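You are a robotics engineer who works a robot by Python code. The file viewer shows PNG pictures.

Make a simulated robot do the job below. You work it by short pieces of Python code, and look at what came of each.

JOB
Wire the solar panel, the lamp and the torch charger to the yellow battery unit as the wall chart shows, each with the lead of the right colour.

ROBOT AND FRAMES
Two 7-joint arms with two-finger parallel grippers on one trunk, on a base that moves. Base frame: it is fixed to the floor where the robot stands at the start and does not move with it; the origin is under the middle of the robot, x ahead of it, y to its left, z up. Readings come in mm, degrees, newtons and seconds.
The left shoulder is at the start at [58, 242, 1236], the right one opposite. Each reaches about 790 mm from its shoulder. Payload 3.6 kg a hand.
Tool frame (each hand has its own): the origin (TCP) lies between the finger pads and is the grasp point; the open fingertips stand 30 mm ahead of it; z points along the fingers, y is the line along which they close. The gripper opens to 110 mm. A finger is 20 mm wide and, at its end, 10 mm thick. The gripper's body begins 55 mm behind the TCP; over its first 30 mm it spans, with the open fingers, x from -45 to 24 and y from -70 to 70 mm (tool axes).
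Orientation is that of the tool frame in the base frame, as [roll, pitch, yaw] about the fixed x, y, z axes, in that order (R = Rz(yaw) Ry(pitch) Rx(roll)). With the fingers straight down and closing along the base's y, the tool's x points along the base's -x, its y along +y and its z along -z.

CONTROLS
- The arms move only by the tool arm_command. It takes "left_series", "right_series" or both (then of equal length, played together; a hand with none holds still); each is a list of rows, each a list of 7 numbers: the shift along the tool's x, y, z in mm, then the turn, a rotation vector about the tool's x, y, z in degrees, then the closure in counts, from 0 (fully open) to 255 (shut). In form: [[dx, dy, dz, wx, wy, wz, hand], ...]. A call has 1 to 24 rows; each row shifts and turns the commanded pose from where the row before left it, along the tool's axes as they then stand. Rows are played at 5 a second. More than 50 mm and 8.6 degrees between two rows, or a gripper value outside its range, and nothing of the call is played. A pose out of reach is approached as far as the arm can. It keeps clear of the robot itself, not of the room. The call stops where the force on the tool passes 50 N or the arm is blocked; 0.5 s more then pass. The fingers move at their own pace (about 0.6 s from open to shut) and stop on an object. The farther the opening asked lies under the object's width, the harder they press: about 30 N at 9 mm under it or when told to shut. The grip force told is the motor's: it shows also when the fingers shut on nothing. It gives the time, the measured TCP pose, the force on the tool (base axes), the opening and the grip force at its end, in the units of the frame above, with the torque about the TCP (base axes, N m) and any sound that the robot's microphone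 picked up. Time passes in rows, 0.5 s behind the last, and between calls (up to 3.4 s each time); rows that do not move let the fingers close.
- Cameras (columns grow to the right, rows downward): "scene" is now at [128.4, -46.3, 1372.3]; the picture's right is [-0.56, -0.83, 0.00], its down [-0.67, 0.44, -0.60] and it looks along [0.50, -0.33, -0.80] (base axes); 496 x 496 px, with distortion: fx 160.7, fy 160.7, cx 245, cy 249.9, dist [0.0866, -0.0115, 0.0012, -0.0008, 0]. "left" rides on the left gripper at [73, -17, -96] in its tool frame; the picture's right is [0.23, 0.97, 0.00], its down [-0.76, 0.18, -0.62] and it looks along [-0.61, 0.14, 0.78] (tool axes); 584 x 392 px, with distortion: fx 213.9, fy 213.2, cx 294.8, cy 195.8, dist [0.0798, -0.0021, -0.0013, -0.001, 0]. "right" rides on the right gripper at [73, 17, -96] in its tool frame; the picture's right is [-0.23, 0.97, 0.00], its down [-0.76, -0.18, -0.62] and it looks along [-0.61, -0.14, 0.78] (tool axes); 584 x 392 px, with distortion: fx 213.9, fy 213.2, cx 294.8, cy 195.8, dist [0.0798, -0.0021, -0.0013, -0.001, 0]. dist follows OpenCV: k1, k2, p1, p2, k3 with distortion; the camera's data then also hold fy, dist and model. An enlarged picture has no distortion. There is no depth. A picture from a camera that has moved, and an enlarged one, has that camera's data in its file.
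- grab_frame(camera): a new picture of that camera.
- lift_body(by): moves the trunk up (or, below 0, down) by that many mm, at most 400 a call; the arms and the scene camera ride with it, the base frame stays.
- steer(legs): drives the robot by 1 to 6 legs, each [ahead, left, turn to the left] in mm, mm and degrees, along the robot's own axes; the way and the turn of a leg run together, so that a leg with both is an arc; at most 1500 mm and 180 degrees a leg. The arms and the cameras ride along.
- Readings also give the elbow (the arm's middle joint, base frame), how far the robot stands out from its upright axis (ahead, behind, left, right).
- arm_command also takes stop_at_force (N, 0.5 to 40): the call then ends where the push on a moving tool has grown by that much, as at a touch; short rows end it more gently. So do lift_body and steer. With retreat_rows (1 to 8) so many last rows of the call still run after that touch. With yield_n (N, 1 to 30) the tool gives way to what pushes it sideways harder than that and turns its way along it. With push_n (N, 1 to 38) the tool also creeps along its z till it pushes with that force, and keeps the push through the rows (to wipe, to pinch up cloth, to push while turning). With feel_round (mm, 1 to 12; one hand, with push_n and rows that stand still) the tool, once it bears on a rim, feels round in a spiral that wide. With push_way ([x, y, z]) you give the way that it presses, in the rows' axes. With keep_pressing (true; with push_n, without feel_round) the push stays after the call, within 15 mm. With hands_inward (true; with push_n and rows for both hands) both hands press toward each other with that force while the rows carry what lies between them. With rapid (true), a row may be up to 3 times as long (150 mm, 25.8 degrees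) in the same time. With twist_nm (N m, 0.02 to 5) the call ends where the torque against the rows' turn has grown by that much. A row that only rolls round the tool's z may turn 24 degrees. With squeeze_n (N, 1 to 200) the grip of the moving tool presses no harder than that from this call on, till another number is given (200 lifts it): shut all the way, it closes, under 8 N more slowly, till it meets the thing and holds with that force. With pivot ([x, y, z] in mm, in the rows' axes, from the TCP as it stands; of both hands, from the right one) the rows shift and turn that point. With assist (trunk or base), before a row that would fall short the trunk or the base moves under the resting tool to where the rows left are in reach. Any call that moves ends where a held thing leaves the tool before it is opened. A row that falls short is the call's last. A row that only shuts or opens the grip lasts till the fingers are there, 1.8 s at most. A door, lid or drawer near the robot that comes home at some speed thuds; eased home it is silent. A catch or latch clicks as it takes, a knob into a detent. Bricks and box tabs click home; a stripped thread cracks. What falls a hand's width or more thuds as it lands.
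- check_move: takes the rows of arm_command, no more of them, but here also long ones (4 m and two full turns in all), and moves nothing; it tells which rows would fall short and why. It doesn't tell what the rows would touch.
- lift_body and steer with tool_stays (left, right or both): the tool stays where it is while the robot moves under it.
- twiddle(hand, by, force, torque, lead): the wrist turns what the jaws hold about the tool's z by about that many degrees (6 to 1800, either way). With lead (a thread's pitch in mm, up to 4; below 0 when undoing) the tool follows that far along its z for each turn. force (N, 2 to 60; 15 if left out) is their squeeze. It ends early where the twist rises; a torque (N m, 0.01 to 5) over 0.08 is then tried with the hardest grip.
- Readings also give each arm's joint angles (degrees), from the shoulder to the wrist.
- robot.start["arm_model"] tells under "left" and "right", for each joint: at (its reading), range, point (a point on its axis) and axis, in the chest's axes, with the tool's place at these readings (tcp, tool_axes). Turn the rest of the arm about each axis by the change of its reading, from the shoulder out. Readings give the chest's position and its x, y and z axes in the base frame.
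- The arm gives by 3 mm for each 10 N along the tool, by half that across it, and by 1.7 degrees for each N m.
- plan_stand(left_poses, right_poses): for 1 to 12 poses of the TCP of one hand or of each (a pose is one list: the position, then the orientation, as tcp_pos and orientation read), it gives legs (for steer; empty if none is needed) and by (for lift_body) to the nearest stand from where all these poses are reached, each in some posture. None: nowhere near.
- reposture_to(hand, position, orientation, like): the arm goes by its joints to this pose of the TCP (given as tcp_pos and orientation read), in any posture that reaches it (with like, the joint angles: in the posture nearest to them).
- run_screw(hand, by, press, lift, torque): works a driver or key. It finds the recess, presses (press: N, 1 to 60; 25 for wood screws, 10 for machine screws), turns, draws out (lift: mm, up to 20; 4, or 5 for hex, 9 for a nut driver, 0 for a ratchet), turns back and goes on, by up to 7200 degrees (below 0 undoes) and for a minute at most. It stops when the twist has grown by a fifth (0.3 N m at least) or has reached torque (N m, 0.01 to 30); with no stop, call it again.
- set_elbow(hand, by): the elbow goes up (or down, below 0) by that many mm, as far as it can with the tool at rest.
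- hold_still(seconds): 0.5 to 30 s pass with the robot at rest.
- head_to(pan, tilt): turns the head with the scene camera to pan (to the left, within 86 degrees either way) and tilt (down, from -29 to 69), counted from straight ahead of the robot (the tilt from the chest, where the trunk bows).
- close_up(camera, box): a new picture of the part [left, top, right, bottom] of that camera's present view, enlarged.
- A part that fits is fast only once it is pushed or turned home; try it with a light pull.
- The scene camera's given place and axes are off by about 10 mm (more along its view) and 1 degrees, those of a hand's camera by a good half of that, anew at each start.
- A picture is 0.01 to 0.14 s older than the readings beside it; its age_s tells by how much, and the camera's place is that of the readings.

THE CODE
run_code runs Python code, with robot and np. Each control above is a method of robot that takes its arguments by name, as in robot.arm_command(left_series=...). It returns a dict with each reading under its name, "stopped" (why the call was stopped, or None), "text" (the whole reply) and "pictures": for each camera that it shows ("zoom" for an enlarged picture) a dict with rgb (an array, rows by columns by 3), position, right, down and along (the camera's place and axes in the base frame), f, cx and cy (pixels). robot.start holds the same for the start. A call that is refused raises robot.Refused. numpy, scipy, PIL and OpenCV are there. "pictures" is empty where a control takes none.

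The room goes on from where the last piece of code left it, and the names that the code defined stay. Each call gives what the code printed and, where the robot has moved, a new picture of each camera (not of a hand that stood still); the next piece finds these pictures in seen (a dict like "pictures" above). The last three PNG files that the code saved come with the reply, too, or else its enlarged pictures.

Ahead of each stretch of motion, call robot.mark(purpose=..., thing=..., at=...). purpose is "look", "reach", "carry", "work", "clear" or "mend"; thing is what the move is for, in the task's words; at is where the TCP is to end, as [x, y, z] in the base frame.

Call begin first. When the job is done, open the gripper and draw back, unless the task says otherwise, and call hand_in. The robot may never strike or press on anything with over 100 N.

Request:
begin()

```text
The code runs in /workdir/runs/start0.
time_s: 0.0
left_tcp_pos: [411.9, -17.3, 1154.4]
left_orientation: [-180.0, 0.1, -180.0]
left_ft_force: [0.7, 0.2, 0.5]
left_ft_torque: [-0.01, 0.01, -0.02]
left_grip_width: 109.9
left_grasp_force: 0.1
left_joint angles: [124.6, 8.6, -103.4, 94.5, -91.3, 96.0, -129.0]
left_elbow: [334.3, 262.7, 1379.7]
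right_tcp_pos: [275.9, -306.0, 1211.3]
right_orientation: [180.0, 0.0, -179.9]
right_ft_force: [0.0, -0.1, -0.1]
right_ft_torque: [-0.02, -0.01, -0.04]
right_grip_width: 109.9
right_grasp_force: 0.0
right_joint angles: [19.0, 138.6, 6.1, 135.8, 163.9, -84.7, 58.4]
right_elbow: [33.3, -444.6, 1473.4]
trunk travel left (down, up): [-352.0, 412.0]
robot x, y, heading: [-1.7, -0.6, -0.1]
stands out: [470.0, 270.0, 319.0, 522.0]
chest position: [38.7, -0.3, 1237.8]
chest axes: [[0.9944, 0.0, -0.1056], [0.0, 1.0, 0.0001], [0.1056, -0.0001, 0.9944]]
head pan, tilt: [-33.8, 53.2]
at 0 s; pictures: scene, right, left
```

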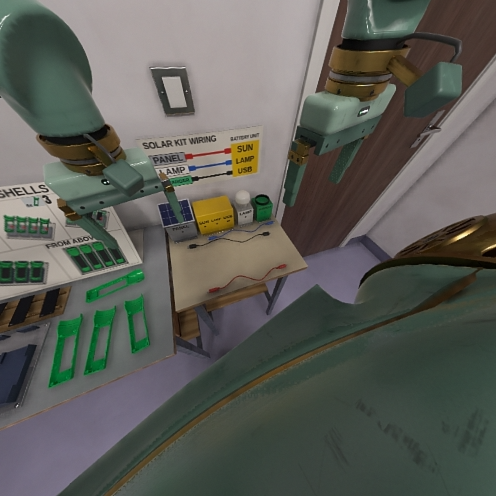

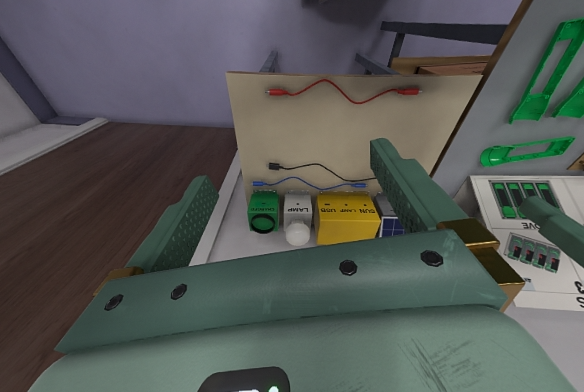

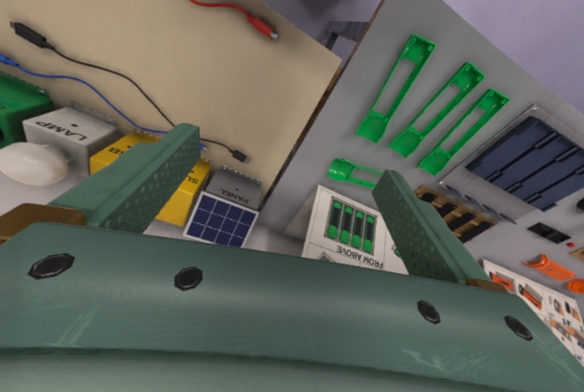

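```python
import numpy as np, cv2
from PIL import Image
print(robot.start.keys())
for k,v in robot.start['pictures'].items():
    print(k,{a:(b if a!='rgb' else b.shape) for a,b in v.items()})
print(robot.start['arm_model'])
z1=robot.close_up(camera='scene',box=[130,115,280,205])
z2=robot.close_up(camera='scene',box=[150,180,290,260])
z3=robot.close_up(camera='scene',box=[160,215,320,325])
print(z1['text'])
for z in (z1,z2,z3):
    print({a:(b if a!='rgb' else b.shape) for a,b in z['pictures']['zoom'].items()})
```

```text
dict_keys(['stopped', 'text', 'time_s', 'left_tcp_pos', 'left_orientation', 'left_ft_force', 'left_ft_torque', 'left_grip_width', 'left_grasp_force', 'left_joint angles', 'left_elbow', 'right_tcp_pos', 'right_orientation', 'right_ft_force', 'right_ft_torque', 'right_grip_width', 'right_grasp_force', 'right_joint angles', 'right_elbow', 'trunk travel left (down, up)', 'robot x, y, heading', 'stands out', 'chest position', 'chest axes', 'head pan, tilt', 'pictures', 'arm_model'])
scene {'position': array([ 128.4,  -46.3, 1372.3]), 'right': array([-5.556e-01, -8.315e-01,  1.000e-04]), 'down': array([-0.6657,  0.4448, -0.5991]), 'along': array([ 0.4981, -0.3329, -0.8006]), 'f': 160.7, 'cx': 245.0, 'cy': 249.9, 'fy': 160.7, 'dist': array([ 0.0866, -0.0115,  0.0012, -0.0008,  0.    ]), 'model': 'radial', 'age_s': 0.087, 'rgb': (496, 496, 3)}
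right {'position': array([ 204.5, -288.1, 1306.9]), 'right': array([0.2263, 0.9741, 0.001 ]), 'down': array([ 0.7628, -0.1779,  0.6216]), 'along': array([ 0.6057, -0.1399, -0.7834]), 'f': 213.9, 'cx': 294.8, 'cy': 195.8, 'fy': 213.2, 'dist': array([ 0.0798, -0.0021, -0.0013, -0.001 ,  0.    ]), 'model': 'radial', 'age_s': 0.074, 'rgb': (392, 584, 3)}
left {'position': array([ 338.4,  -34. , 1248.7]), 'right': array([-0.2262,  0.9741, -0.002 ]), 'down': array([0.7596, 0.1776, 0.6256]), 'along': array([ 0.6097,  0.14  , -0.7802]), 'f': 213.9, 'cx': 294.8, 'cy': 195.8, 'fy': 213.2, 'dist': array([ 0.0798, -0.0021, -0.0013, -0.001 ,  0.    ]), 'model': 'radial', 'age_s': 0.081, 'rgb': (392, 584, 3)}
{'left': {'at': [124.58, 8.62, -103.42, 94.46, -91.31, 96.02, -129.03], 'range': [[-66.0, 170.0], [-23.0, 147.0], [-147.0, 147.0], [2.0, 144.0], [-164.0, 164.0], [-164.0, 164.0], [-172.0, 172.0]], 'point': [[19.5, 173.9, 0.2], [19.5, 241.9, 0.2], [95.7, 255.9, 52.7], [280.7, 260.6, 172.2], [322.3, 173.4, 174.3], [359.1, -16.7, 144.7], [365.0, -16.7, 90.0]], 'axis': [[0.0, -1.0, 0.0001], [-0.5679, 0.0001, 0.8231], [-0.8138, -0.15, -0.5615], [0.5238, 0.2294, -0.8204], [-0.1878, 0.9705, 0.1515], [0.615, 0.5456, 0.5694], [-0.1077, 0.0007, 0.9942]], 'slides': [False, False, False, False, False, False, False], 'tcp': [379.5, -16.8, -44.2], 'tool_axes': [[-0.9942, 0.0001, -0.1077], [0.0002, 1.0, -0.0007], [0.1077, -0.0007, -0.9942]]}, 'right': {'at': [19.03, 138.58, 6.07, 135.75, 163.86, -84.67, 58.4], 'range': [[-66.0, 170.0], [-23.0, 147.0], [-147.0, 147.0], [2.0, 144.0], [-164.0, 164.0], [-164.0, 164.0], [-172.0, 172.0]], 'point': [[19.5, -173.5, 0.2], [19.5, -241.5, 0.3], [-3.4, -303.4, 66.6], [-30.1, -445.6, 232.8], [59.2, -408.6, 233.7], [218.8, -305.0, 187.7], [224.6, -305.0, 133.0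]], 'axis': [[0.0, -1.0, 0.0001], [-0.9452, 0.0, -0.3264], [-0.2448, -0.6615, 0.7089], [-0.3147, 0.7457, 0.5872], [0.8153, 0.5292, -0.2351], [0.7865, -0.453, -0.4197], [0.1054, 0.0001, -0.9944]], 'slides': [False, False, False, False, False, False, False], 'tcp': [238.9, -305.0, -1.3], 'tool_axes': [[-0.9944, -0.001, -0.1054], [-0.001, 1.0, 0.0], [0.1054, 0.0001, -0.9944]]}}
3.43 times; it has an f, cx and cy of its own
{'position': array([ 128.4,  -46.3, 1372.3]), 'right': array([-5.556e-01, -8.315e-01,  1.000e-04]), 'down': array([-0.6657,  0.4448, -0.5991]), 'along': array([ 0.4981, -0.3329, -0.8006]), 'f': 550.5, 'cx': 377.1, 'cy': 541.7, 'age_s': 0.087, 'rgb': (496, 496, 3)}
{'position': array([ 128.4,  -46.3, 1372.3]), 'right': array([-5.556e-01, -8.315e-01,  1.000e-04]), 'down': array([-0.6657,  0.4448, -0.5991]), 'along': array([ 0.4981, -0.3329, -0.8006]), 'f': 581.8, 'cx': 334.1, 'cy': 354.3, 'age_s': 0.087, 'rgb': (496, 496, 3)}
{'position': array([ 128.4,  -46.3, 1372.3]), 'right': array([-5.556e-01, -8.315e-01,  1.000e-04]), 'down': array([-0.6657,  0.4448, -0.5991]), 'along': array([ 0.4981, -0.3329, -0.8006]), 'f': 509.0, 'cx': 262.6, 'cy': 186.4, 'age_s': 0.087, 'rgb': (496, 496, 3)}
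at 0 s; pictures: 002_zoom.png, 003_zoom.png, 004_zoom.png
```

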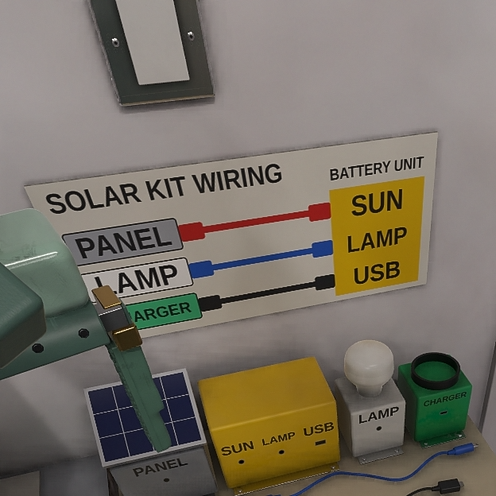

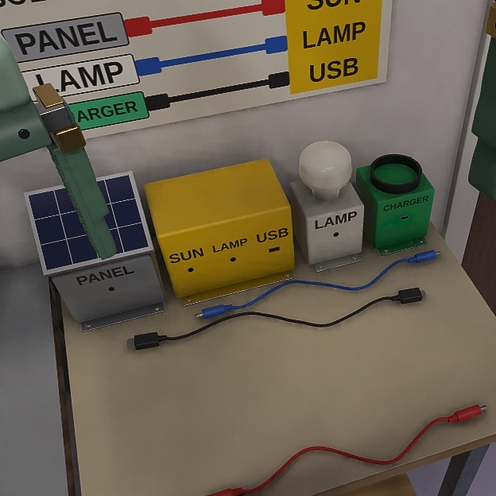

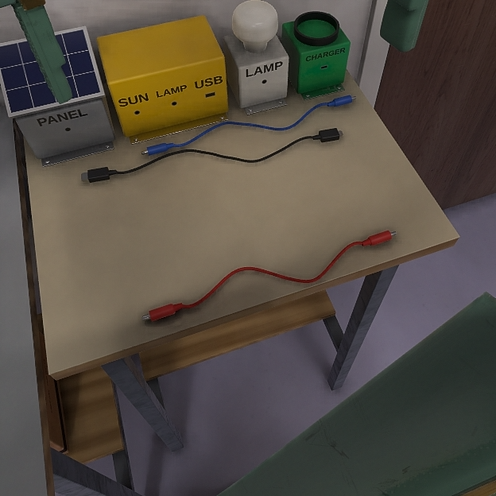

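```python
def zoom(cam,box,name=None):
    z=robot.close_up(camera=cam,box=box)['pictures']['zoom']
    if name: Image.fromarray(z['rgb']).save(name)
    return z
def ray(p,u,v):
    f=p['f'];fy=p.get('fy',f)
    if 'dist' in p and p['dist'] is not None:
        K=np.array([[f,0,p['cx']],[0,fy,p['cy']],[0,0,1]])
        x,y=cv2.undistortPointsIter(np.array([[[u,v]]],float),K,np.array(p['dist'],float),None,None,(3,100,1e-9))[0,0]
    else:
        x=(u-p['cx'])/f;y=(v-p['cy'])/fy
    d=x*np.array(p['right'])+y*np.array(p['down'])+np.array(p['along'])
    return np.array(p['position'],float),d/np.linalg.norm(d)
def proj(p,P):
    P=np.atleast_2d(np.array(P,float))-np.array(p['position'])
    c=np.stack([P@np.array(p['right']),P@np.array(p['down']),P@np.array(p['along'])],1)
    f=p['f'];fy=p.get('fy',f)
    K=np.array([[f,0,p['cx']],[0,fy,p['cy']],[0,0,1]])
    d=np.array(p['dist'],float) if p.get('dist') is not None else np.zeros(5)
    return cv2.projectPoints(c,np.zeros(3),np.zeros(3),K,d)[0][:,0,:]
def tri(*obs):
    A=np.zeros((3,3));b=np.zeros(3);rs=[]
    for p,u,v in obs:
        o,d=ray(p,u,v);M=np.eye(3)-np.outer(d,d);A+=M;b+=M@o;rs.append((o,M))
    X=np.linalg.solve(A,b)
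    return X,[float(np.linalg.norm(M@(X-o))) for o,M in rs]
def onz(p,u,v,z):
    o,d=ray(p,u,v);return o+d*(z-o[2])/d[2]
np.set_printoptions(precision=1,suppress=True)
s1=zoom('scene',[160,190,240,270],'a.png')
s2=zoom('scene',[205,180,285,260],'b.png')
r1=zoom('right',[235,145,385,245],'c.png')
```

```text
at 0 s; pictures: a.png, b.png, c.png
```

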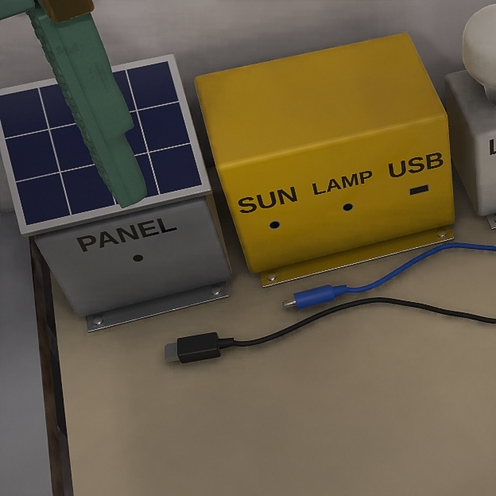

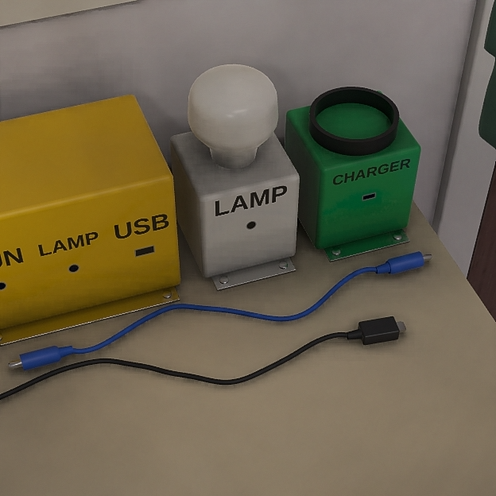

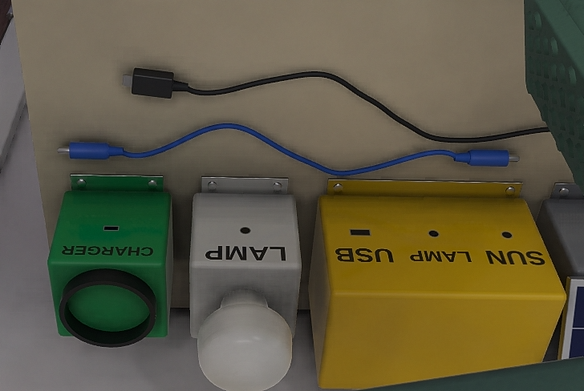

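```python
l1=zoom('left',[170,110,290,220],'a.png')
l2=zoom('left',[0,10,150,160],'b.png')
r2=zoom('right',[255,55,435,135],'c.png')
```

```text
at 0 s; pictures: a.png, b.png, c.png
```

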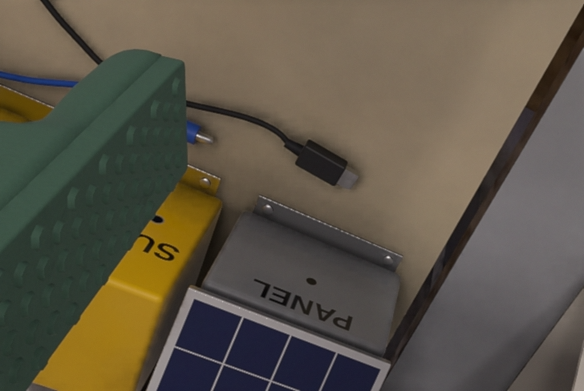

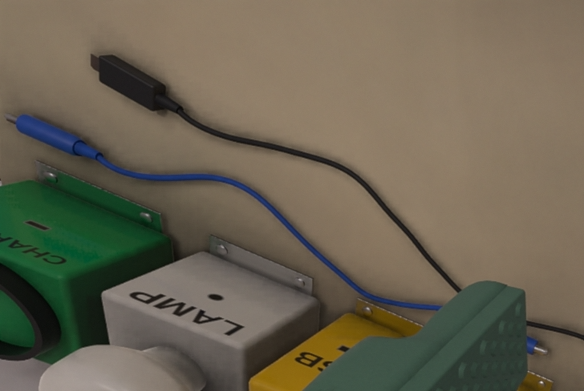

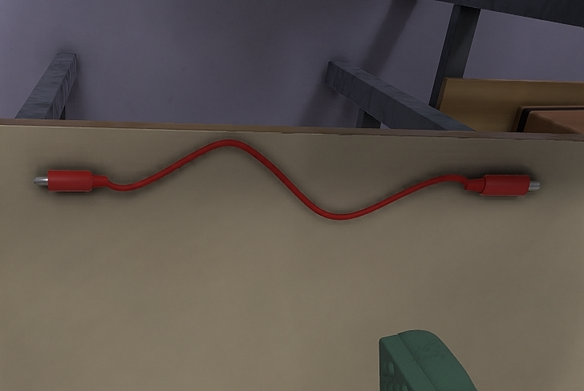

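```python
F={
'panel':[(s1,138,258),(l1,312,281)],
'sun':[(s1,275,225),(r1,506,235),(l1,158,219)],
'blamp':[(s1,347.5,207),(r1,433,233)],
'usb':[(s1,419,189.5),(r1,360,232)],
'lamp':[(s2,250,225),(r1,245,230),(l2,216,297)],
'chg':[(s2,368,197),(r1,111,228),(l2,37,225)],
'scrLl':[(s2,224,282),(r1,277,186),(l2,303,281)],
'scrLr':[(s2,285,266),(r1,212,185),(l2,222,248)],
'scrCl':[(s2,337,252),(r1,152,183),(l2,147,216)],
'scrBl':[(s1,271,278),(r1,511,188),(l1,205,182)],
'scrBr':[(s1,442,234),(r1,338,186),(l2,369,309)],
'scrPl':[(s1,98,323),(l1,389,260)],
'scrPr':[(s1,217,292),(l1,268,207),(r1,563,189)],
'bluetipL':[(s1,284,305),(r1,519,158),(l1,213,138)],
'bluetipR':[(s2,432,257),(r1,58,151),(l2,6,117)],
'usbAtip':[(s1,165,352),(l1,355,183)],
'usbCtip':[(s2,405,327),(r1,123,80),(l2,92,60)],
}
for k,o in F.items():
    X,e=tri(*o);print(k,X,np.round(e,1))
    if len(o)==3:
        print('    r+l',tri(o[1],o[2]))
```

```text
panel [583.9 -83.  946.3] [0.9 0.9]
sun [ 628.3 -185.2  867.4] [13.1  8.   5.3]
    r+l (array([ 627.1, -188.2,  859.3]), [0.7402204133770965, 0.7402204133770407])
blamp [ 628.4 -235.8  857.6] [10.6 10.6]
usb [ 613.1 -286.7  860.2] [10.6 10.6]
lamp [ 572.9 -358.5  878. ] [14.7  8.8  6.8]
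    r+l (array([ 571.8, -364.9,  867.9]), [0.549845301415046, 0.5498453014150908])
chg [ 546.2 -444.1  882.4] [14.5  8.6  7.3]
    r+l (array([ 545.4, -452.5,  871.4]), [1.3505859727177183, 1.3505859727174727])
scrLl [ 574.6 -335.1  832.3] [14.1  8.   7.5]
    r+l (array([ 574.2, -340.9,  820.6]), [1.6026549500711318, 1.6026549500711094])
scrLr [ 559.2 -379.4  837.5] [13.8  7.9  7.3]
    r+l (array([ 558.8, -385.9,  825.7]), [1.5153221445129543, 1.515322144513063])
scrCl [ 547.  -419.4  839.5] [14.6  8.6  7.7]
    r+l (array([ 546.8, -427.3,  826.2]), [1.5884781467439901, 1.5884781467441904])
scrBl [ 622.7 -170.9  826.4] [13.5  9.   4.6]
    r+l (array([ 622.2, -173.8,  816.6]), [1.466284579805822, 1.4662845798059296])
scrBr [ 585.4 -292.6  832.6] [14.4  8.5  7. ]
    r+l (array([ 585.2, -297.7,  820.7]), [0.8333362707527199, 0.8333362707526725])
scrPl [597.3 -48.3 898.7] [0.4 0.4]
scrPr [ 634.9 -133.   823.2] [13.3  4.7  8.7]
    r+l (array([ 635. , -135.1,  812.7]), [1.212573275894096, 1.2125732758939916])
bluetipL [ 589.7 -165.6  831.7] [13.3  7.6  6.5]
    r+l (array([ 589.7, -168.2,  820.5]), [0.8573724081261633, 0.8573724081263702])
bluetipR [ 500.3 -471.2  845.8] [12.9  7.6  7.5]
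    r+l (array([ 499.7, -480. ,  833.4]), [2.2005680390507147, 2.200568039050771])
usbAtip [552.6 -72.7 899. ] [0.8 0.8]
usbCtip [ 459.1 -412.3  842.2] [12.6  7.5  8. ]
    r+l (array([ 457.7, -420.1,  829.4]), [2.8956136184625154, 2.8956136184624515])
at 0 s; pictures: none, as the robot has not moved
```

```python
f1=zoom('right',[140,160,250,235],'a.png')
f2=zoom('right',[345,125,455,200],'b.png')
f3=zoom('scene',[270,80,400,220],'c.png')
```

```text
at 0 s; pictures: a.png, b.png, c.png
```

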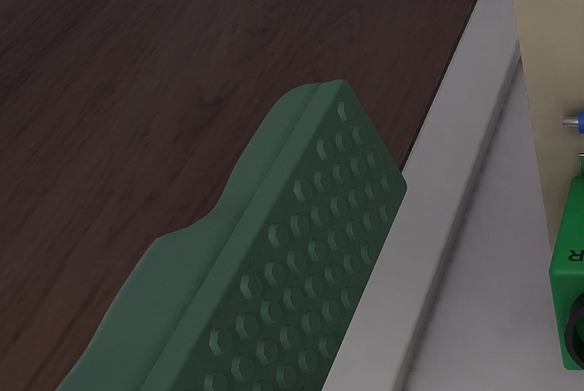

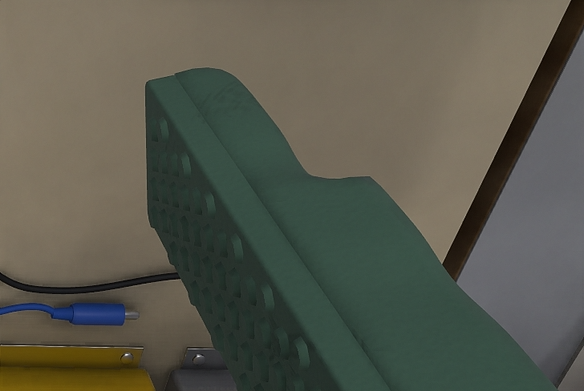

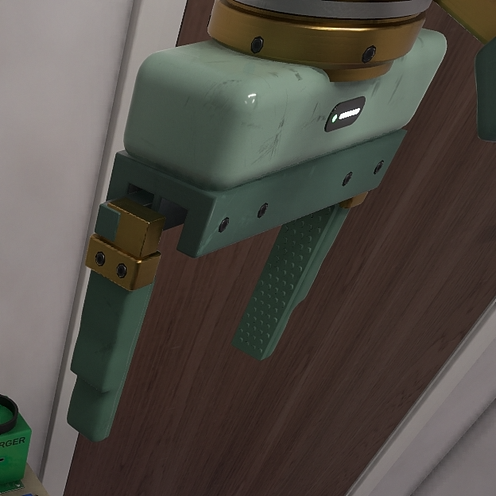

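```python
from scipy.spatial.transform import Rotation as Rot
from scipy.optimize import least_squares
def Rm(o): return Rot.from_euler('xyz',o,degrees=True).as_matrix()
def pose(r,h='right'): return np.array(r[h+'_tcp_pos'],float),Rm(r[h+'_orientation'])
st=robot.start
p,R=pose(st)
for y,f in ((-55,f1),(55,f2)):
    for x in (10,-10):
        print(x,y,proj(f,p+R@np.array([x,y,30])),proj(f3,p+R@np.array([x,y,30])))
for h in ('left','right'):
    p,R=pose(st,h);c=st['pictures'][h]
    print(h,R.T@(c['position']-p)); print(np.round(R.T@np.stack([c['right'],c['down'],c['along']],1),4).tolist())
g1=zoom('left',[135,110,245,185],'a.png')
g2=zoom('left',[335,150,445,225],'b.png')
p,R=pose(st,'left')
for y,f in ((-55,g1),(55,g2)):
    for x in (10,-10):
        print(x,y,proj(f,p+R@np.array([x,y,30])))
```

```text
10 -55 [[358.3  47. ]] [[273.1 383.8]]
-10 -55 [[424.3 165.7]] [[242.6 366.1]]
10 55 [[186.3  41.4]] [[124.2 459.6]]
-10 55 [[185.7 189.8]] [[ 94.9 437.2]]
left [ 73.3 -16.7 -94.4]
[[0.2262, -0.7607, -0.6083], [0.9741, 0.1776, 0.14], [0.0016, -0.6243, 0.7813]]
right [ 71.4  18.  -95.6]
[[-0.228, -0.7625, -0.6055], [0.9737, -0.1792, -0.141], [-0.001, -0.6216, 0.7834]]
10 -55 [[379.8 131.5]]
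-10 -55 [[381.9 278.7]]
10 55 [[235.2 109.9]]
-10 55 [[170.1 227.6]]
at 0 s; pictures: a.png, b.png
```

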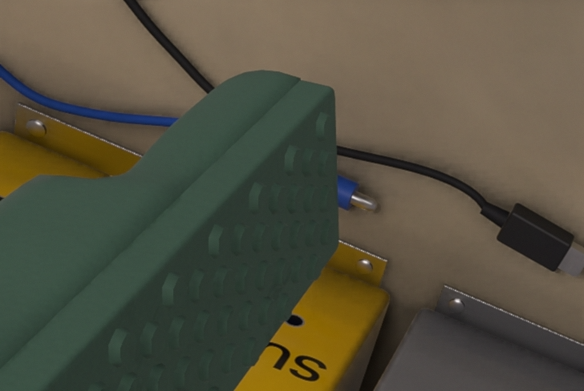

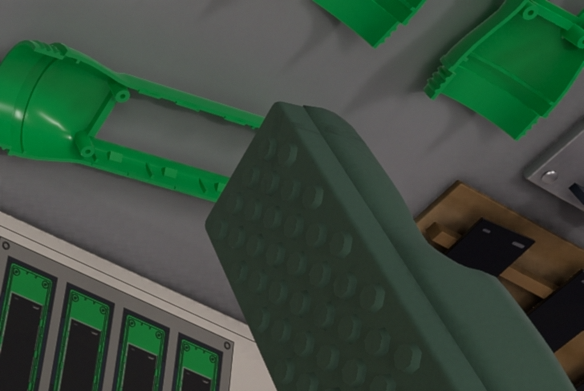

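```python
def corr(p,d):
    A=np.stack([p['right'],p['down'],p['along']],1).astype(float)
    U,_,Vt=np.linalg.svd(A);A=U@Vt
    A2=A@Rot.from_rotvec(np.radians(d[3:])).as_matrix()
    q=dict(p);q['position']=np.array(p['position'])+A@d[:3]
    q['right'],q['down'],q['along']=A2.T
    return q
for z in (s1,s2,f3): z['cam']='scene'
for z in (r1,r2,f1,f2): z['cam']='right'
for z in (l1,l2,g1,g2): z['cam']='left'
pr,Rr=pose(st);pl,Rl=pose(st,'left')
KN=[(f1,343,80,pr+Rr@[10,-55,30]),(f1,408,186,pr+Rr@[-10,-55,30]),(f2,146,82,pr+Rr@[10,55,30]),(f2,149,222,pr+Rr@[-10,55,30]),
(g1,335,88,pl+Rl@[10,-55,30]),(g1,338,247,pl+Rl@[-10,-55,30]),(g2,275,101,pl+Rl@[10,55,30]),(g2,205,226,pl+Rl@[-10,55,30]),
(f3,262,361,pr+Rr@[10,-55,30]),(f3,232,344,pr+Rr@[-10,-55,30])]
F['scrPl']=[(s1,98,323),(l1,389,260)]
names=list(F)
cams=['scene','right','left']
def res(x):
    D={c:x[6*i:6*i+6] for i,c in enumerate(cams)}
    X=x[18:].reshape(-1,3);r=[]
    for c in cams:
        s=1 if c=='scene' else .55
        r+=list(D[c][:3]/(10*s))+list(D[c][3:]/s)
    for p,u,v,P in KN:
        o,d=ray(corr(p,D[p['cam']]),u,v);r+=list(np.cross(d,P-o)/1.0)
    for n,P in zip(names,X):
        for p,u,v in F[n]:
            r+=list((proj(corr(p,D[p['cam']]),P)[0]-[u,v])/(1.0 if 'tip' not in n else 2.5))
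    zs=np.array([P[2] for n,P in zip(names,X) if n.startswith('scr')]);r+=list((zs-zs.mean())/.3)
    return np.array(r)
x0=np.r_[np.zeros(18),np.concatenate([tri(*F[n])[0] for n in names])]
sol=least_squares(res,x0)
print(sol.cost,len(sol.fun))
D={c:sol.x[6*i:6*i+6] for i,c in enumerate(cams)}
for c in cams: print(c,np.round(D[c],2).tolist())
W=dict(zip(names,sol.x[18:].reshape(-1,3)))
for n in names: print(n,W[n])
```

```text
17.524809994364517 147
scene [3.48, 5.38, -0.3, -0.91, 0.34, 0.41]
right [3.31, -4.74, -3.56, -0.51, 0.02, 0.34]
left [-0.49, 1.41, 12.54, 0.35, 0.24, -0.69]
panel [654.  -91.5 858.7]
sun [ 631.8 -183.2  856.7]
blamp [ 618.4 -233.9  856.6]
usb [ 603.8 -284.6  858. ]
lamp [ 583.  -363.5  858. ]
chg [ 558.8 -455.4  857.9]
scrLl [ 582.6 -337.8  813.7]
scrLr [ 570.2 -386.1  813.8]
scrCl [ 558.9 -428.8  813.8]
scrBl [ 627.2 -169.   813.9]
scrBr [ 593.8 -294.5  813.8]
scrPl [658.8 -48.9 813.8]
scrPr [ 636.8 -130.4  813.8]
bluetipL [ 592.7 -163.4  820.4]
bluetipR [ 511.8 -484.8  818.1]
usbAtip [602.8 -77.5 818.6]
usbCtip [ 467.3 -421.4  817.1]
at 0 s; pictures: none, as the robot has not moved
```

```python
ang=np.radians(-14.7);N=np.array([np.cos(ang),np.sin(ang),0]);A=np.array([-np.sin(ang),np.cos(ang),0]);Z=np.array([0,0,1.])
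O=np.array([603.8,-284.6,0])
def T(P): P=np.array(P)-O;return np.array([P@N,P@A,P[2]])
def B(n,a,z): return O+n*N+a*A+z*Z
for n in names: print(n,T(W[n]))
def ortho(p,z,nr=(-320,60),ar=(280,-280),s=1.6,grid=50):
    ns=np.arange(nr[1],nr[0],-1/s);as_=np.arange(ar[0],ar[1],-1/s)
    nn,aa=np.meshgrid(ns,as_,indexing='ij')
    P=O+nn[...,None]*N+aa[...,None]*A+z*Z
    Q=P-p['position'];c=np.stack([Q@p['right'],Q@p['down'],Q@p['along']],-1)
    x=c[...,0]/c[...,2];y=c[...,1]/c[...,2]
    if p.get('dist') is not None:
        k1,k2,p1,p2,k3=p['dist'];r2_=x*x+y*y;k=1+k1*r2_+k2*r2_**2
        x,y=x*k+2*p1*x*y+p2*(r2_+2*x*x),y*k+p1*(r2_+2*y*y)+2*p2*x*y
    u=p['f']*x+p['cx'];v=p.get('fy',p['f'])*y+p['cy'];u[c[...,2]<=0]=-10
    im=cv2.remap(p['rgb'],u.astype('f4'),v.astype('f4'),cv2.INTER_CUBIC)
    for n in np.arange(np.ceil(nr[0]/grid)*grid,nr[1],grid):
        y=int(round((nr[1]-n)*s));cv2.line(im,(0,y),(im.shape[1],y),(255,255,255),1);cv2.putText(im,str(int(n)),(2,y-2),0,.4,(255,255,0))
    for a in np.arange(np.ceil(ar[1]/grid)*grid,ar[0],grid):
        x=int(round((ar[0]-a)*s));cv2.line(im,(x,0),(x,im.shape[0]),(255,255,255),1);cv2.putText(im,str(int(a)),(x+2,12),0,.4,(255,255,0))
    return im
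rt=zoom('right',[220,60,480,235]);sc=zoom('scene',[155,180,315,330])
Image.fromarray(ortho(corr(rt,D['right']),818)).save('a.png')
Image.fromarray(ortho(corr(sc,D['scene']),818)).save('b.png')
```

```text
panel [ -0.4 199.5 858.7]
sun [  1.3 105.2 856.7]
blamp [  1.3  52.7 856.6]
usb [ -0.  -0. 858.]
lamp [ -0.1 -81.6 858. ]
chg [  -0.2 -176.6  857.9]
scrLl [ -7.  -56.9 813.7]
scrLr [  -6.7 -106.7  813.8]
scrCl [  -6.8 -150.9  813.8]
scrBl [ -6.7 117.8 813.9]
scrBr [ -7.2 -12.1 813.8]
scrPl [ -6.6 241.9 813.8]
scrPr [ -7.2 157.5 813.8]
bluetipL [-41.5 114.5 820.4]
bluetipR [ -38.2 -216.9  818.1]
usbAtip [-53.5 200.1 818.6]
usbCtip [ -97.3 -167.   817.1]
at 0 s; pictures: a.png, b.png
```

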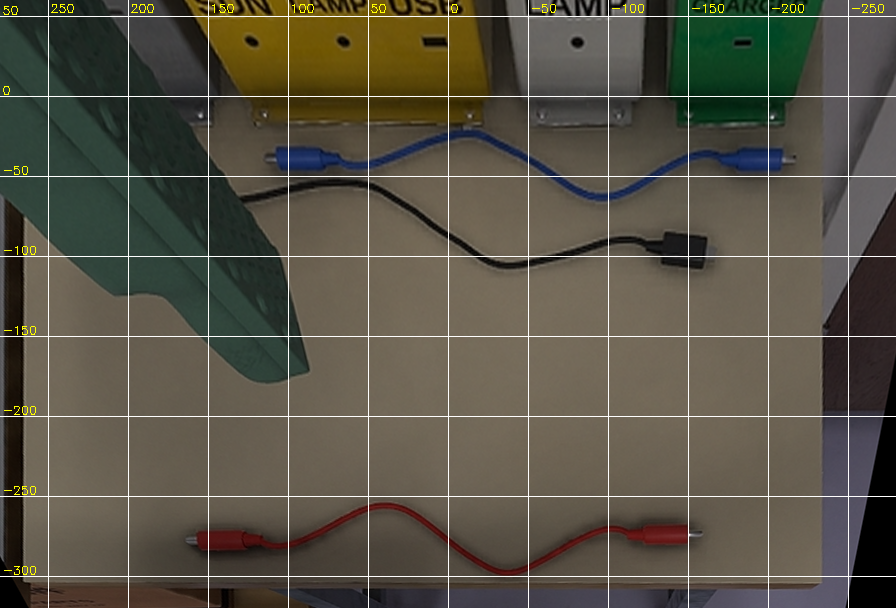

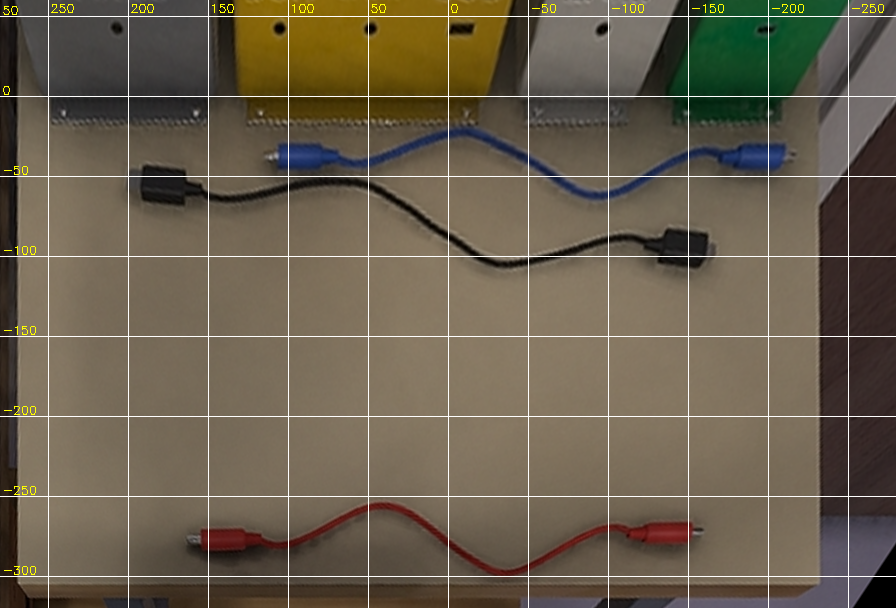

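```python
def C(p): return corr(p,D[p['cam']])
def onn(p,u,v,n=0):
    o,d=ray(p,u,v);return T(o+d*(n-(o-O)@N)/(d@N))
print('bat top front',onn(C(s1),218,163,1),onn(C(s1),447,115,1),onn(C(r1),329,287,1),onn(C(r1),565,291,1))
print('bat top back',T(tri((C(s1),195,77),(C(r1),541,382))[0]), T(tri((C(s1),408,34),(C(r1),320,388))[0]))
print('lamp top front',onn(C(s2),199,188),onn(C(s2),300,170),onn(C(r1),190,270),onn(C(r1),301,271))
print('chg top front',onn(C(s2),322,167),onn(C(s2),418,148),onn(C(r1),48,265))
print('chg ring',tri((C(s2),359,140),(C(r1),103,287)),T(tri((C(s2),359,140),(C(r1),103,287))[0]))
print('bulb',T(tri((C(s2),233,103),(C(r1),245,350))[0]))
X,e=tri((C(s1),212,190),(C(l1),191,290));print('panel corner',T(X),e)
X,e=tri((C(s1),21,233),(C(l1),391,362));print('panel corner',T(X),e)
# gripper shape from the scene camera, on the planes x=10 / x=24 of the tool
def ontool(p,u,v,pp,RR,ax,val):
    o,d=ray(p,u,v);o=RR.T@(o-pp);d=RR.T@d;return o+d*(val-o[ax])/d[ax]
for uv in [(108,436),(97,441),(104,396),(101,391),(130,292),(152,286),(133,266),(160,255),(146,222)]:
    print(uv,ontool(C(f3),*uv,pr,Rr,0,10))
for uv in [(195,256),(212,195),(378,190),(408,130)]:
    print(uv,ontool(C(f3),*uv,pr,Rr,0,24))
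for uv in [(146,82),(175,72),(225,70),(308,175),(370,178),(455,282),(555,385)]:
    print(uv,ontool(C(f2),*uv,pr,Rr,0,10))
h1=zoom('scene',[20,110,200,270],'a.png')
h2=zoom('scene',[280,0,480,215],'b.png')
```

```text
bat top front [  1.  129.2 922.1] [  1.  -25.2 918.2] [  1.  -27.2 912.4] [  1.  130.  913.2]
bat top back [ 77.1 128.8 931. ] [ 98.8 -25.  917.3]
lamp top front [ -0.  -43.1 903.9] [   0.  -118.7  898.8] [   0.  -119.5  899.1] [ -0.  -44.9 898.6]
chg top front [  -0.  -135.8  896.8] [  -0.  -212.4  893.3] [   0.  -214.9  896.1]
chg ring (array([ 592.8, -470.3,  880.7]), [0.7077420774325699, 0.7077420774326652]) [  36.5 -182.4  880.7]
bulb [ 37.2 -81.8 937.4]
panel corner [ 13.2 138.9 890.4] [0.0002801548877756567, 0.00028015488772871764]
panel corner [-11.4 255.7 913.6] [0.2456217577327224, 0.24562175773274597]
(108, 436) [10.  58.6 27.8]
(97, 441) [10.  65.7 27.4]
(104, 396) [10.  69.6  1.6]
(101, 391) [10.  72.6 -2. ]
(130, 292) [ 10.   71.1 -43.3]
(152, 286) [ 10.   59.1 -42.1]
(133, 266) [ 10.   73.4 -53.1]
(160, 255) [ 10.   59.8 -53.4]
(146, 222) [ 10.   72.7 -67.2]
(195, 256) [ 24.   59.9 -58.3]
(212, 195) [ 24.   62.  -77.2]
(378, 190) [ 24.  -50.9 -55.4]
(408, 130) [ 24.  -49.5 -75.7]
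(146, 82) [10.  54.7 28.8]
(175, 72) [10.  58.3 29.7]
(225, 70) [10.  63.3 27.6]
(308, 175) [10.  63.4  3. ]
(370, 178) [10.  68.2  0.4]
(455, 282) [ 10.   67.9 -17.2]
(555, 385) [ 10.   68.6 -31. ]
at 0 s; pictures: a.png, b.png
```

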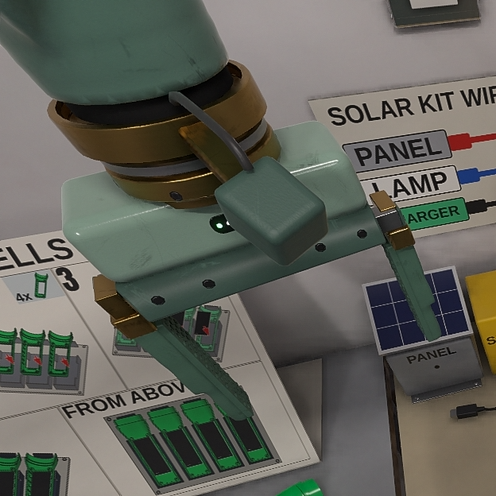

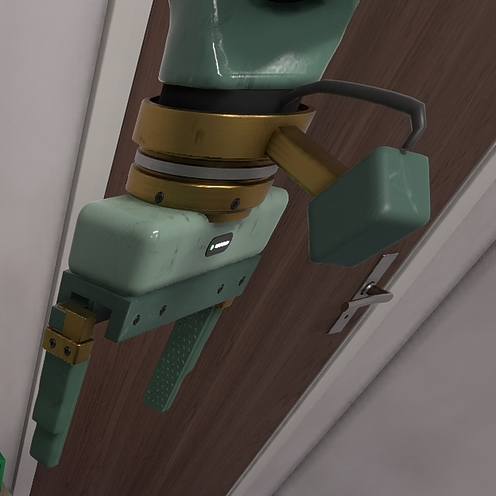

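```python
from scipy.spatial.transform import Slerp
def Rtool(hdeg,pitch=20):
    h=np.cos(np.radians(hdeg))*N+np.sin(np.radians(hdeg))*A;t=np.radians(pitch)
    z=h*np.sin(t)-Z*np.cos(t);x=-h*np.cos(t)-Z*np.sin(t)
    return np.stack([x,np.cross(z,x),z],1)
def cnt(w): return float(np.clip(255*(1-w/110),0,255))
def eul(R): return Rot.from_matrix(R).as_euler('xyz',degrees=True)
def to_rows(p,R,seq):
    rows=[]
    for q,S,w in seq:
        rows.append([float(v) for v in np.r_[R.T@(q-p),np.degrees(Rot.from_matrix(R.T@S).as_rotvec()),cnt(w)]]);p,R=q,S
    return rows
def path(p,R,w,wps,v=35,om=7.5,blend=.12,nmin=2):
    P=[p]+[x[0] for x in wps];Rs=[R]+[x[1] for x in wps];Ws=[w]+[x[2] for x in wps]
    L=[max(np.linalg.norm(P[i+1]-P[i])/v,np.degrees(Rot.from_matrix(Rs[i].T@Rs[i+1]).magnitude())/om,1e-3) for i in range(len(wps))]
    s=np.r_[0,np.cumsum(L)];n=max(nmin,int(np.ceil(s[-1]+1)))
    wt=np.ones(n)
    if n>2: wt[0]=wt[-1]=.5
    ts=np.minimum(np.cumsum(wt)/wt.sum()*s[-1],s[-1])
    sl=Slerp(s,Rot.from_matrix(np.array(Rs)));P=np.array(P);seq=[]
    for t in ts:
        b=min(blend*8,t,s[-1]-t);tt=np.clip(np.linspace(t-b,t+b,9),0,s[-1])
        seq.append((np.array([np.interp(tt,s,P[:,k]).mean() for k in range(3)]),sl(tt).mean().as_matrix(),np.interp(t,s,Ws)))
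    return seq
def chk(seq,p=None,R=None):
    if p is None: p,R=pose(last)
    return robot.check_move(right_series=to_rows(p,R,seq))['text']
last=st
def tcp_for(P,R,zt=26): return P-R[:,2]*zt
Rg=Rtool(-90);Ri=Rtool(0);RL=Rtool(90)
seq=[(B(-74,-182,930),Rg,94),(tcp_for(B(-74,-190,818),Rg),Rg,94),(tcp_for(B(-60,-82,858),Ri),Ri,0),(tcp_for(B(-18,-82,858),Ri),Ri,0),
(B(-80,100,950),RL,80),(tcp_for(B(-80,174,818),RL),RL,80),(tcp_for(B(-60,0,858),Ri),Ri,0),(tcp_for(B(-18,0,858),Ri),Ri,0)]
print(chk(seq))
seq=[(tcp_for(B(-277,137,818),RL),RL,80),(tcp_for(B(-60,200,858),Ri),Ri,0),(tcp_for(B(-18,200,858),Ri),Ri,0),(tcp_for(B(-200,0,818),Rg),Rg,0),(tcp_for(B(-18,105,858),Ri),Ri,0)]
print(chk(seq))
```

```text
right hand would fall short: row 2, 3, 4, 5, 6, 7, 8 (row 2: joint 1, 2 at its end (1 is at the shoulder); short by 45.0 mm and 0.0 degrees; another posture of the arm reaches the last pose; with assist the robot looks for a place from which the rows are in reach)
right hand would fall short: row 1, 2, 3, 4, 5 (row 1: joint 4 at its end (1 is at the shoulder); short by 317.0 mm and 56.0 degrees; another posture of the arm reaches the last pose; with assist the robot looks for a place from which the rows are in reach)
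at 0 s; pictures: scene
```

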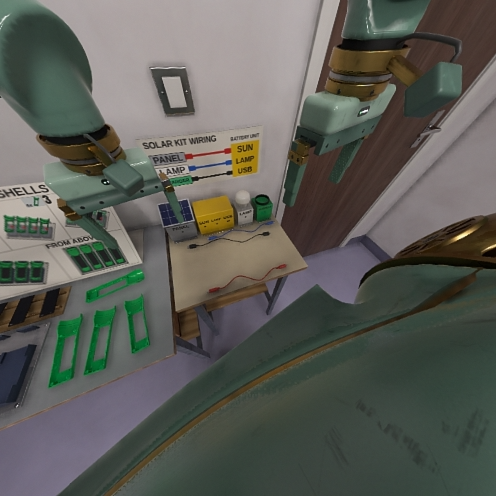

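```python
AM=st['arm_model']
def fk(h,q,r=None,pts=False):
    r=r or last;m=AM[h];Rr_=np.eye(3);t=np.zeros(3);PP=[]
    for i in range(7):
        pt=np.array(m['point'][i]);ax=np.array(m['axis'][i]);ax=ax/np.linalg.norm(ax)
        PP.append(Rr_@pt+t)
        Rj=cv2.Rodrigues(ax*np.radians(q[i]-m['at'][i]))[0]
        t=t+Rr_@(pt-Rj@pt);Rr_=Rr_@Rj
    Cc=np.array(r['chest axes']).T;c=np.array(r['chest position'])
    p=c+Cc@(Rr_@np.array(m['tcp'])+t);R=Cc@Rr_@np.array(m['tool_axes']).T
    if pts: return p,R,[c+Cc@x for x in PP]
    return p,R
for h in ('left','right'):
    p,R,PP=fk(h,st[h+'_joint angles'],pts=True);print(p,eul(R),PP[3],PP[5])
def ik(h,p,R,q0,r=None,wq=.02):
    lo,hi=np.array(AM[h]['range']).T
    def f(q):
        a,b=fk(h,q,r);return np.r_[a-p,3*np.degrees(cv2.Rodrigues(R.T@b)[0].ravel()),wq*(q-q0)]
    s=least_squares(f,np.clip(q0,lo+1,hi-1),bounds=(lo,hi),max_nfev=60)
    return s.x,np.linalg.norm(s.fun[:6])
rng=np.random.default_rng(0);lo,hi=np.array(AM['right']['range']).T
for i in range(25):
    q,e=ik('right',tcp_for(B(-18,0,858),Ri),Ri,rng.uniform(lo,hi),wq=.002)
    if e<1: print(q,fk('right',q,pts=True)[2][3])
```

```text
[ 411.1  -17.3 1153.9] [-180.     0.1  180. ] [ 336.   260.2 1379.5] [ 410.7  -17.2 1343.8]
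[ 275.8 -305.1 1211. ] [-180.    -0.1 -179.9] [  33.5 -445.8 1472.5] [ 276.  -305.1 1401.1]
[ 107.    27.2 -146.3   82.6   93.7  -39.4   88.4] [ 342.3 -370.  1266.3]
[107.3 -21.5 146.9  82.5 -84.9 -29.3 -41.2] [ 353.3 -142.4 1269.6]
[106.5 -22.5 145.1  82.5 -82.9 -30.9 -40.9] [ 352.  -137.7 1265.9]
[  81.6   41.3 -100.3   82.6 -138.    70.5 -132.3] [ 302.1 -426.  1167.7]
[  68.    41.2  -78.8   82.6 -150.9   81.9 -142.9] [ 284.6 -425.7 1121.7]
[  92.6   38.3 -118.2   82.6 -127.    59.8 -124. ] [ 317.5 -415.  1206.4]
[  35.6    2.6    0.5   82.6   34.7 -113.3   50.1] [ 237.3 -255.9  979.4]
[ 53.4  36.2 -54.5  82.6  69.2 -94.4  79.4] [ 265.  -407.1 1068.5]
[106.6 -22.4 145.4  82.5  81.1  30.6 123.5] [ 352.2 -138.5 1266.5]
[  36.6   12.3  -11.5   82.6   45.9 -112.5   60.1] [ 238.2 -302.3  986.8]
[  35.6    3.2   -0.3   82.6   35.5 -113.4   50.7] [ 237.2 -258.9  979.5]
[ 36.3  -5.    9.8  82.6 131.9 111.9 148.2] [ 239.7 -219.4  981.7]
[ 44.  -22.9  35.6  82.6 115.4 100.7 134.3] [ 257.4 -135.9 1018.7]
[  37.3   15.4  -15.6   82.6   49.2 -111.5   63. ] [ 239.4 -316.8  991.8]
[107.3 -21.4 147.   82.5  80.1  29.2 124. ] [ 353.3 -142.6 1269.8]
at 0 s; pictures: none, as the robot has not moved
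```

```python
qn=np.array([68,41,-79,82,75,-82,80.])
PL={'over':(B(-150,-130,1000),Rtool(-35,15)),'pre':(B(-74,-182,930),Rg),'blueR':(tcp_for(B(-74,-190,818),Rg),Rg),'lamp':(tcp_for(B(-18,-82,858),Ri),Ri),
'usbA':(tcp_for(B(-80,174,818),RL),RL),'usb':(tcp_for(B(-18,0,858),Ri),Ri),'blueL':(tcp_for(B(-74,88,818),RL),RL),
'redL':(tcp_for(B(-277,137,818),RL),RL),'redR':(tcp_for(B(-277,-137,818),Rg),Rg),'panel':(tcp_for(B(-18,200,858),Ri),Ri),'chg':(tcp_for(B(-18,-177,858),Ri),Ri)}
for k,(p,R) in PL.items():
    q,e=ik('right',p,R,qn);print(k,q,round(e,1),fk('right',q,pts=True)[2][3],fk('right',q,pts=True)[2][5])
q0=np.array(st['right_joint angles']);q1,_=ik('right',*PL['over'],qn)
for t in np.linspace(0,1,11):
    p,R,PP=fk('right',q0+(q1-q0)*t,pts=True);print(round(t,1),p,T(p),np.round(R[:,2],2).tolist(),PP[3])
print(robot.plan_stand(right_poses=[list(map(float,np.r_[p,eul(R)])) for p,R in PL.values()])['text'])
```

```text
over [  80.1   71.6  -81.8  119.7  101.6 -107.4  132.6] 0.0 [ 180.2 -528.7 1205.4] [ 393.9 -334.7 1183.6]
pre [  80.5   57.   -90.7   84.9  103.4 -109.1  170.5] 0.0 [ 245.1 -487.7 1183.6] [ 502.6 -378.9 1108.6]
blueR [ 66.7  51.  -84.1  74.7  91.3 -98.9 164.2] 0.0 [ 250.1 -466.1 1131.2] [ 502.8 -378.1 1021. ]
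lamp [ 65.6  52.1 -77.1  85.6  77.4 -76.1  74.8] 0.0 [ 245.7 -470.6 1133. ] [ 494.  -340.6 1061. ]
usbA [ 62.3  20.3 -69.3  62.4  93.7 -78.2 -18.3] 0.0 [ 314.9 -324.2 1076.6] [ 551.8 -167.5 1021. ]
usb [ 67.1  41.  -77.5  82.6  75.7 -82.6  83.8] 0.0 [ 283.5 -425.2 1118.8] [ 514.9 -261.2 1061. ]
blueL [ 59.   32.6 -66.4  70.4  97.3 -79.1 -23.3] 0.0 [ 286.3 -387.3 1078.1] [ 535.7 -252.2 1021. ]
redL [ 60.6  40.4 -90.9 114.4  73.9 -70.7  21.8] 0.0 [ 266.6 -421.9 1086.8] [ 351.8 -153.3 1021. ]
redR [   1.1  -10.8   13.8  122.5   26.5 -145.5  135.2] 0.0 [  59.7 -190.4  926.9] [ 319.9 -275.3 1021. ]
panel [ 72.7   6.7 -80.2  52.3  74.  -85.1  89. ] 0.0 [ 347.5 -249.8 1116.4] [ 565.6  -67.8 1061. ]
chg [ 63.   62.4 -75.6  83.6  81.5 -67.8  60.2] 0.0 [ 204.2 -505.1 1149.6] [ 469.9 -432.4 1061. ]
0.0 [ 275.8 -305.1 1211. ] [-312.1 -103.1 1211. ] [-0.0, -0.0, -1.0] [  33.5 -445.8 1472.5]
0.1 [ 284.3 -342.7 1204.8] [-294.3 -137.2 1204.8] [0.05, 0.03, -1.0] [  17.9 -475.  1441.4]
0.2 [ 291.4 -374.8 1189.7] [-279.3 -166.6 1189.7] [0.09, 0.05, -0.99] [   9.5 -500.1 1406.6]
0.3 [ 299.1 -399.6 1167.2] [-265.5 -188.6 1167.2] [0.12, 0.07, -0.99] [   8.8 -520.8 1369.8]
0.4 [ 309.  -415.8 1139.5] [-251.8 -201.7 1139.5] [0.12, 0.08, -0.99] [  16.  -536.7 1333. ]
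0.5 [ 322.  -423.2 1109.3] [-237.4 -205.6 1109.3] [0.12, 0.08, -0.99] [  30.7 -547.7 1298.2]
0.6 [ 338.  -422.5 1079.1] [-222.1 -200.9 1079.1] [0.11, 0.07, -0.99] [  52.3 -553.5 1267.1]
0.7 [ 356.8 -415.1 1051.5] [-205.7 -188.9 1051.5] [0.11, 0.03, -0.99] [  79.6 -554.3 1241.3]
0.8 [ 378.  -403.  1028.2] [-188.4 -171.8 1028.2] [0.11, -0.02, -0.99] [ 111.1 -550.3 1221.9]
0.9 [ 401.1 -388.1 1010.7] [-169.9 -151.5 1010.7] [0.13, -0.1, -0.99] [ 145.2 -541.6 1209.8]
1.0 [ 425.7 -372.3 1000. ] [-150. -130. 1000.] [0.17, -0.2, -0.97] [ 180.2 -528.7 1205.4]
legs: []
by: -100.0
at 0 s; pictures: scene
```

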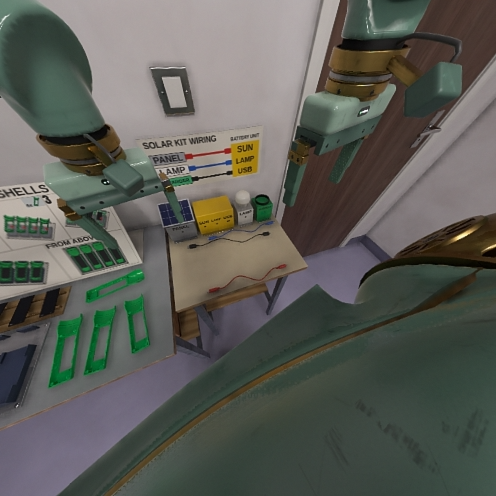

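```python
def L(x): return [float(v) for v in x]
def show(r):
    global last
    last=r;p,R=pose(r)
    hd=np.degrees(np.arctan2(-R[:,1]@N,R[:,1]@A))
    print('stopped:',r['stopped'],'| t',r['time_s'],'| tcpT',T(p),'tipT',T(p+30*R[:,2]),'head %.1f pitch %.1f roll %.1f'%(hd,np.degrees(np.arcsin(-R[2,0])),np.degrees(np.arcsin(R[2,1]))))
    f=np.array(r['right_ft_force']);print('  F(n,a,z)',np.array([f@N,f@A,f[2]]),'tq',r['right_ft_torque'],'w',r['right_grip_width'],'gf',r['right_grasp_force'],'q',r['right_joint angles'])
    for k in r:
        if k not in st: print('  ',k,r[k])
pg=tcp_for(B(-74,-190,818),Rg)
robot.mark(purpose='reach',thing='blue lead, right plug',at=L(pg))
p1,R1=B(-160,-140,1010),Rtool(-28,15)
q1,_=ik('right',p1,R1,np.array([62,60,-65,118,80,-105,110.]));print(q1)
r=robot.reposture_to(hand='right',position=L(p1),orientation=L(eul(R1)),like=L(q1));show(r)
V1=robot.grab_frame(camera='right')['pictures']['right'];rd1=r
print(r['text'])
print(chk([(B(-74,-182,930),Rg,94),(pg,Rg,94),(tcp_for(B(-60,-82,858),Ri),Ri,0),(tcp_for(B(-18,-82,858),Ri),Ri,0),
(B(-80,100,950),RL,80),(tcp_for(B(-80,174,818),RL),RL,80),(tcp_for(B(-60,0,858),Ri),Ri,0),(tcp_for(B(-18,0,858),Ri),Ri,0)]))
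```

```text
[  65.9   74.5  -64.4  122.9  102.4 -110.8  124.9]
stopped: None | t 2.4 | tcpT [-159.1 -139.  1009.4] tipT [-152.2 -142.5  980.4] head -28.0 pitch 14.9 roll 0.3
  F(n,a,z) [ 0.5  0.5 -0.4] tq [0.0, 0.01, -0.01] w 109.9 gf 0.0 q [65.0, 74.5, -63.4, 122.8, 102.4, -110.7, 124.7]
time_s: 2.4
left_tcp_pos: [411.7, -17.4, 1154.9]
left_orientation: [-180.0, 0.1, -180.0]
left_ft_force: [-0.2, 0.2, -0.8]
left_ft_torque: [0.01, -0.01, -0.01]
left_grip_width: 109.9
left_grasp_force: 0.1
left_joint angles: [124.7, 8.6, -103.4, 94.4, -91.2, 96.1, -129.1]
left_elbow: [334.3, 262.7, 1379.7]
right_tcp_pos: [414.6, -378.7, 1009.4]
right_orientation: [179.7, 14.9, 137.2]
right_ft_force: [0.6, 0.4, -0.4]
right_ft_torque: [0.0, 0.01, -0.01]
right_grip_width: 109.9
right_grasp_force: 0.0
right_joint angles: [65.0, 74.5, -63.4, 122.8, 102.4, -110.7, 124.7]
right_elbow: [157.6, -534.7, 1193.0]
trunk travel left (down, up): [-352.0, 412.0]
robot x, y, heading: [-1.7, -0.6, -0.1]
stands out: [471.0, 270.0, 319.0, 606.0]
chest position: [38.6, -0.5, 1237.4]
chest axes: [[0.9944, 0.0001, -0.1058], [0.0, 1.0, 0.0003], [0.1058, -0.0003, 0.9944]]
head pan, tilt: [-33.8, 53.2]
every row is in reach
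at 2 s; pictures: scene, right
```

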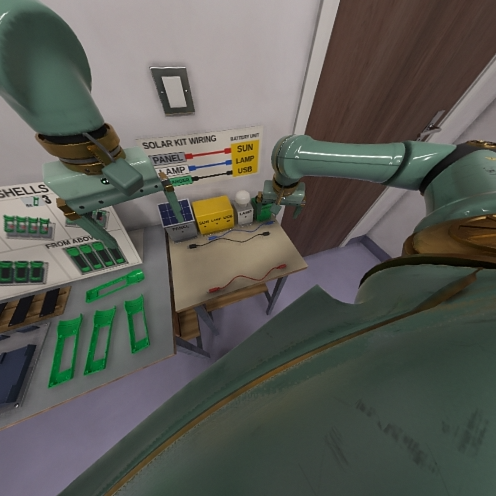

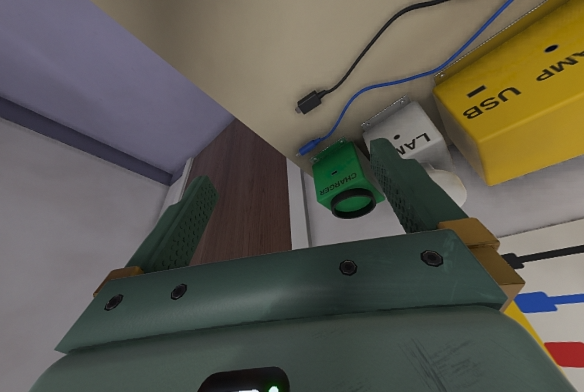

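```python
def zoom(cam,box,name=None):
    z=robot.close_up(camera=cam,box=[int(b) for b in box])['pictures']['zoom'];z['cam']=cam;z['rd']=last
    if name: Image.fromarray(z['rgb']).save(name)
    return z
for z in (s1,s2,f3,r1,r2,f1,f2,l1,l2,g1,g2): z['rd']=st
v1=zoom('right',[275,85,425,185],'a.png')
v2=zoom('right',[425,5,584,115],'b.png')
v3=zoom('right',[447,70,507,110],'c.png')
p,R=pose(last);c=v1
print(R.T@(c['position']-p)); print(np.round(R.T@np.stack([c['right'],c['down'],c['along']],1),4).tolist())
for v in (v1,v2):
    for n in names:
        uv=proj(C(v),W[n])[0]
        if 0<uv[0]<584 and 0<uv[1]<392: print(n,uv)
```

```text
[ 72.6  15.7 -95.9]
[[-0.2266, -0.7604, -0.6087], [0.974, -0.1765, -0.1421], [0.0006, -0.6251, 0.7805]]
lamp [479.1 198.2]
chg [239.6 335. ]
scrLl [498.5  64.7]
scrLr [366.7 150.5]
scrCl [265.4 215.5]
bluetipR [ 91.2 267.3]
usbCtip [90.9 95.8]
blamp [436.  166.7]
usb [220.1 290.9]
scrBr [107.6 231.4]
at 2 s; pictures: a.png, b.png, c.png
```

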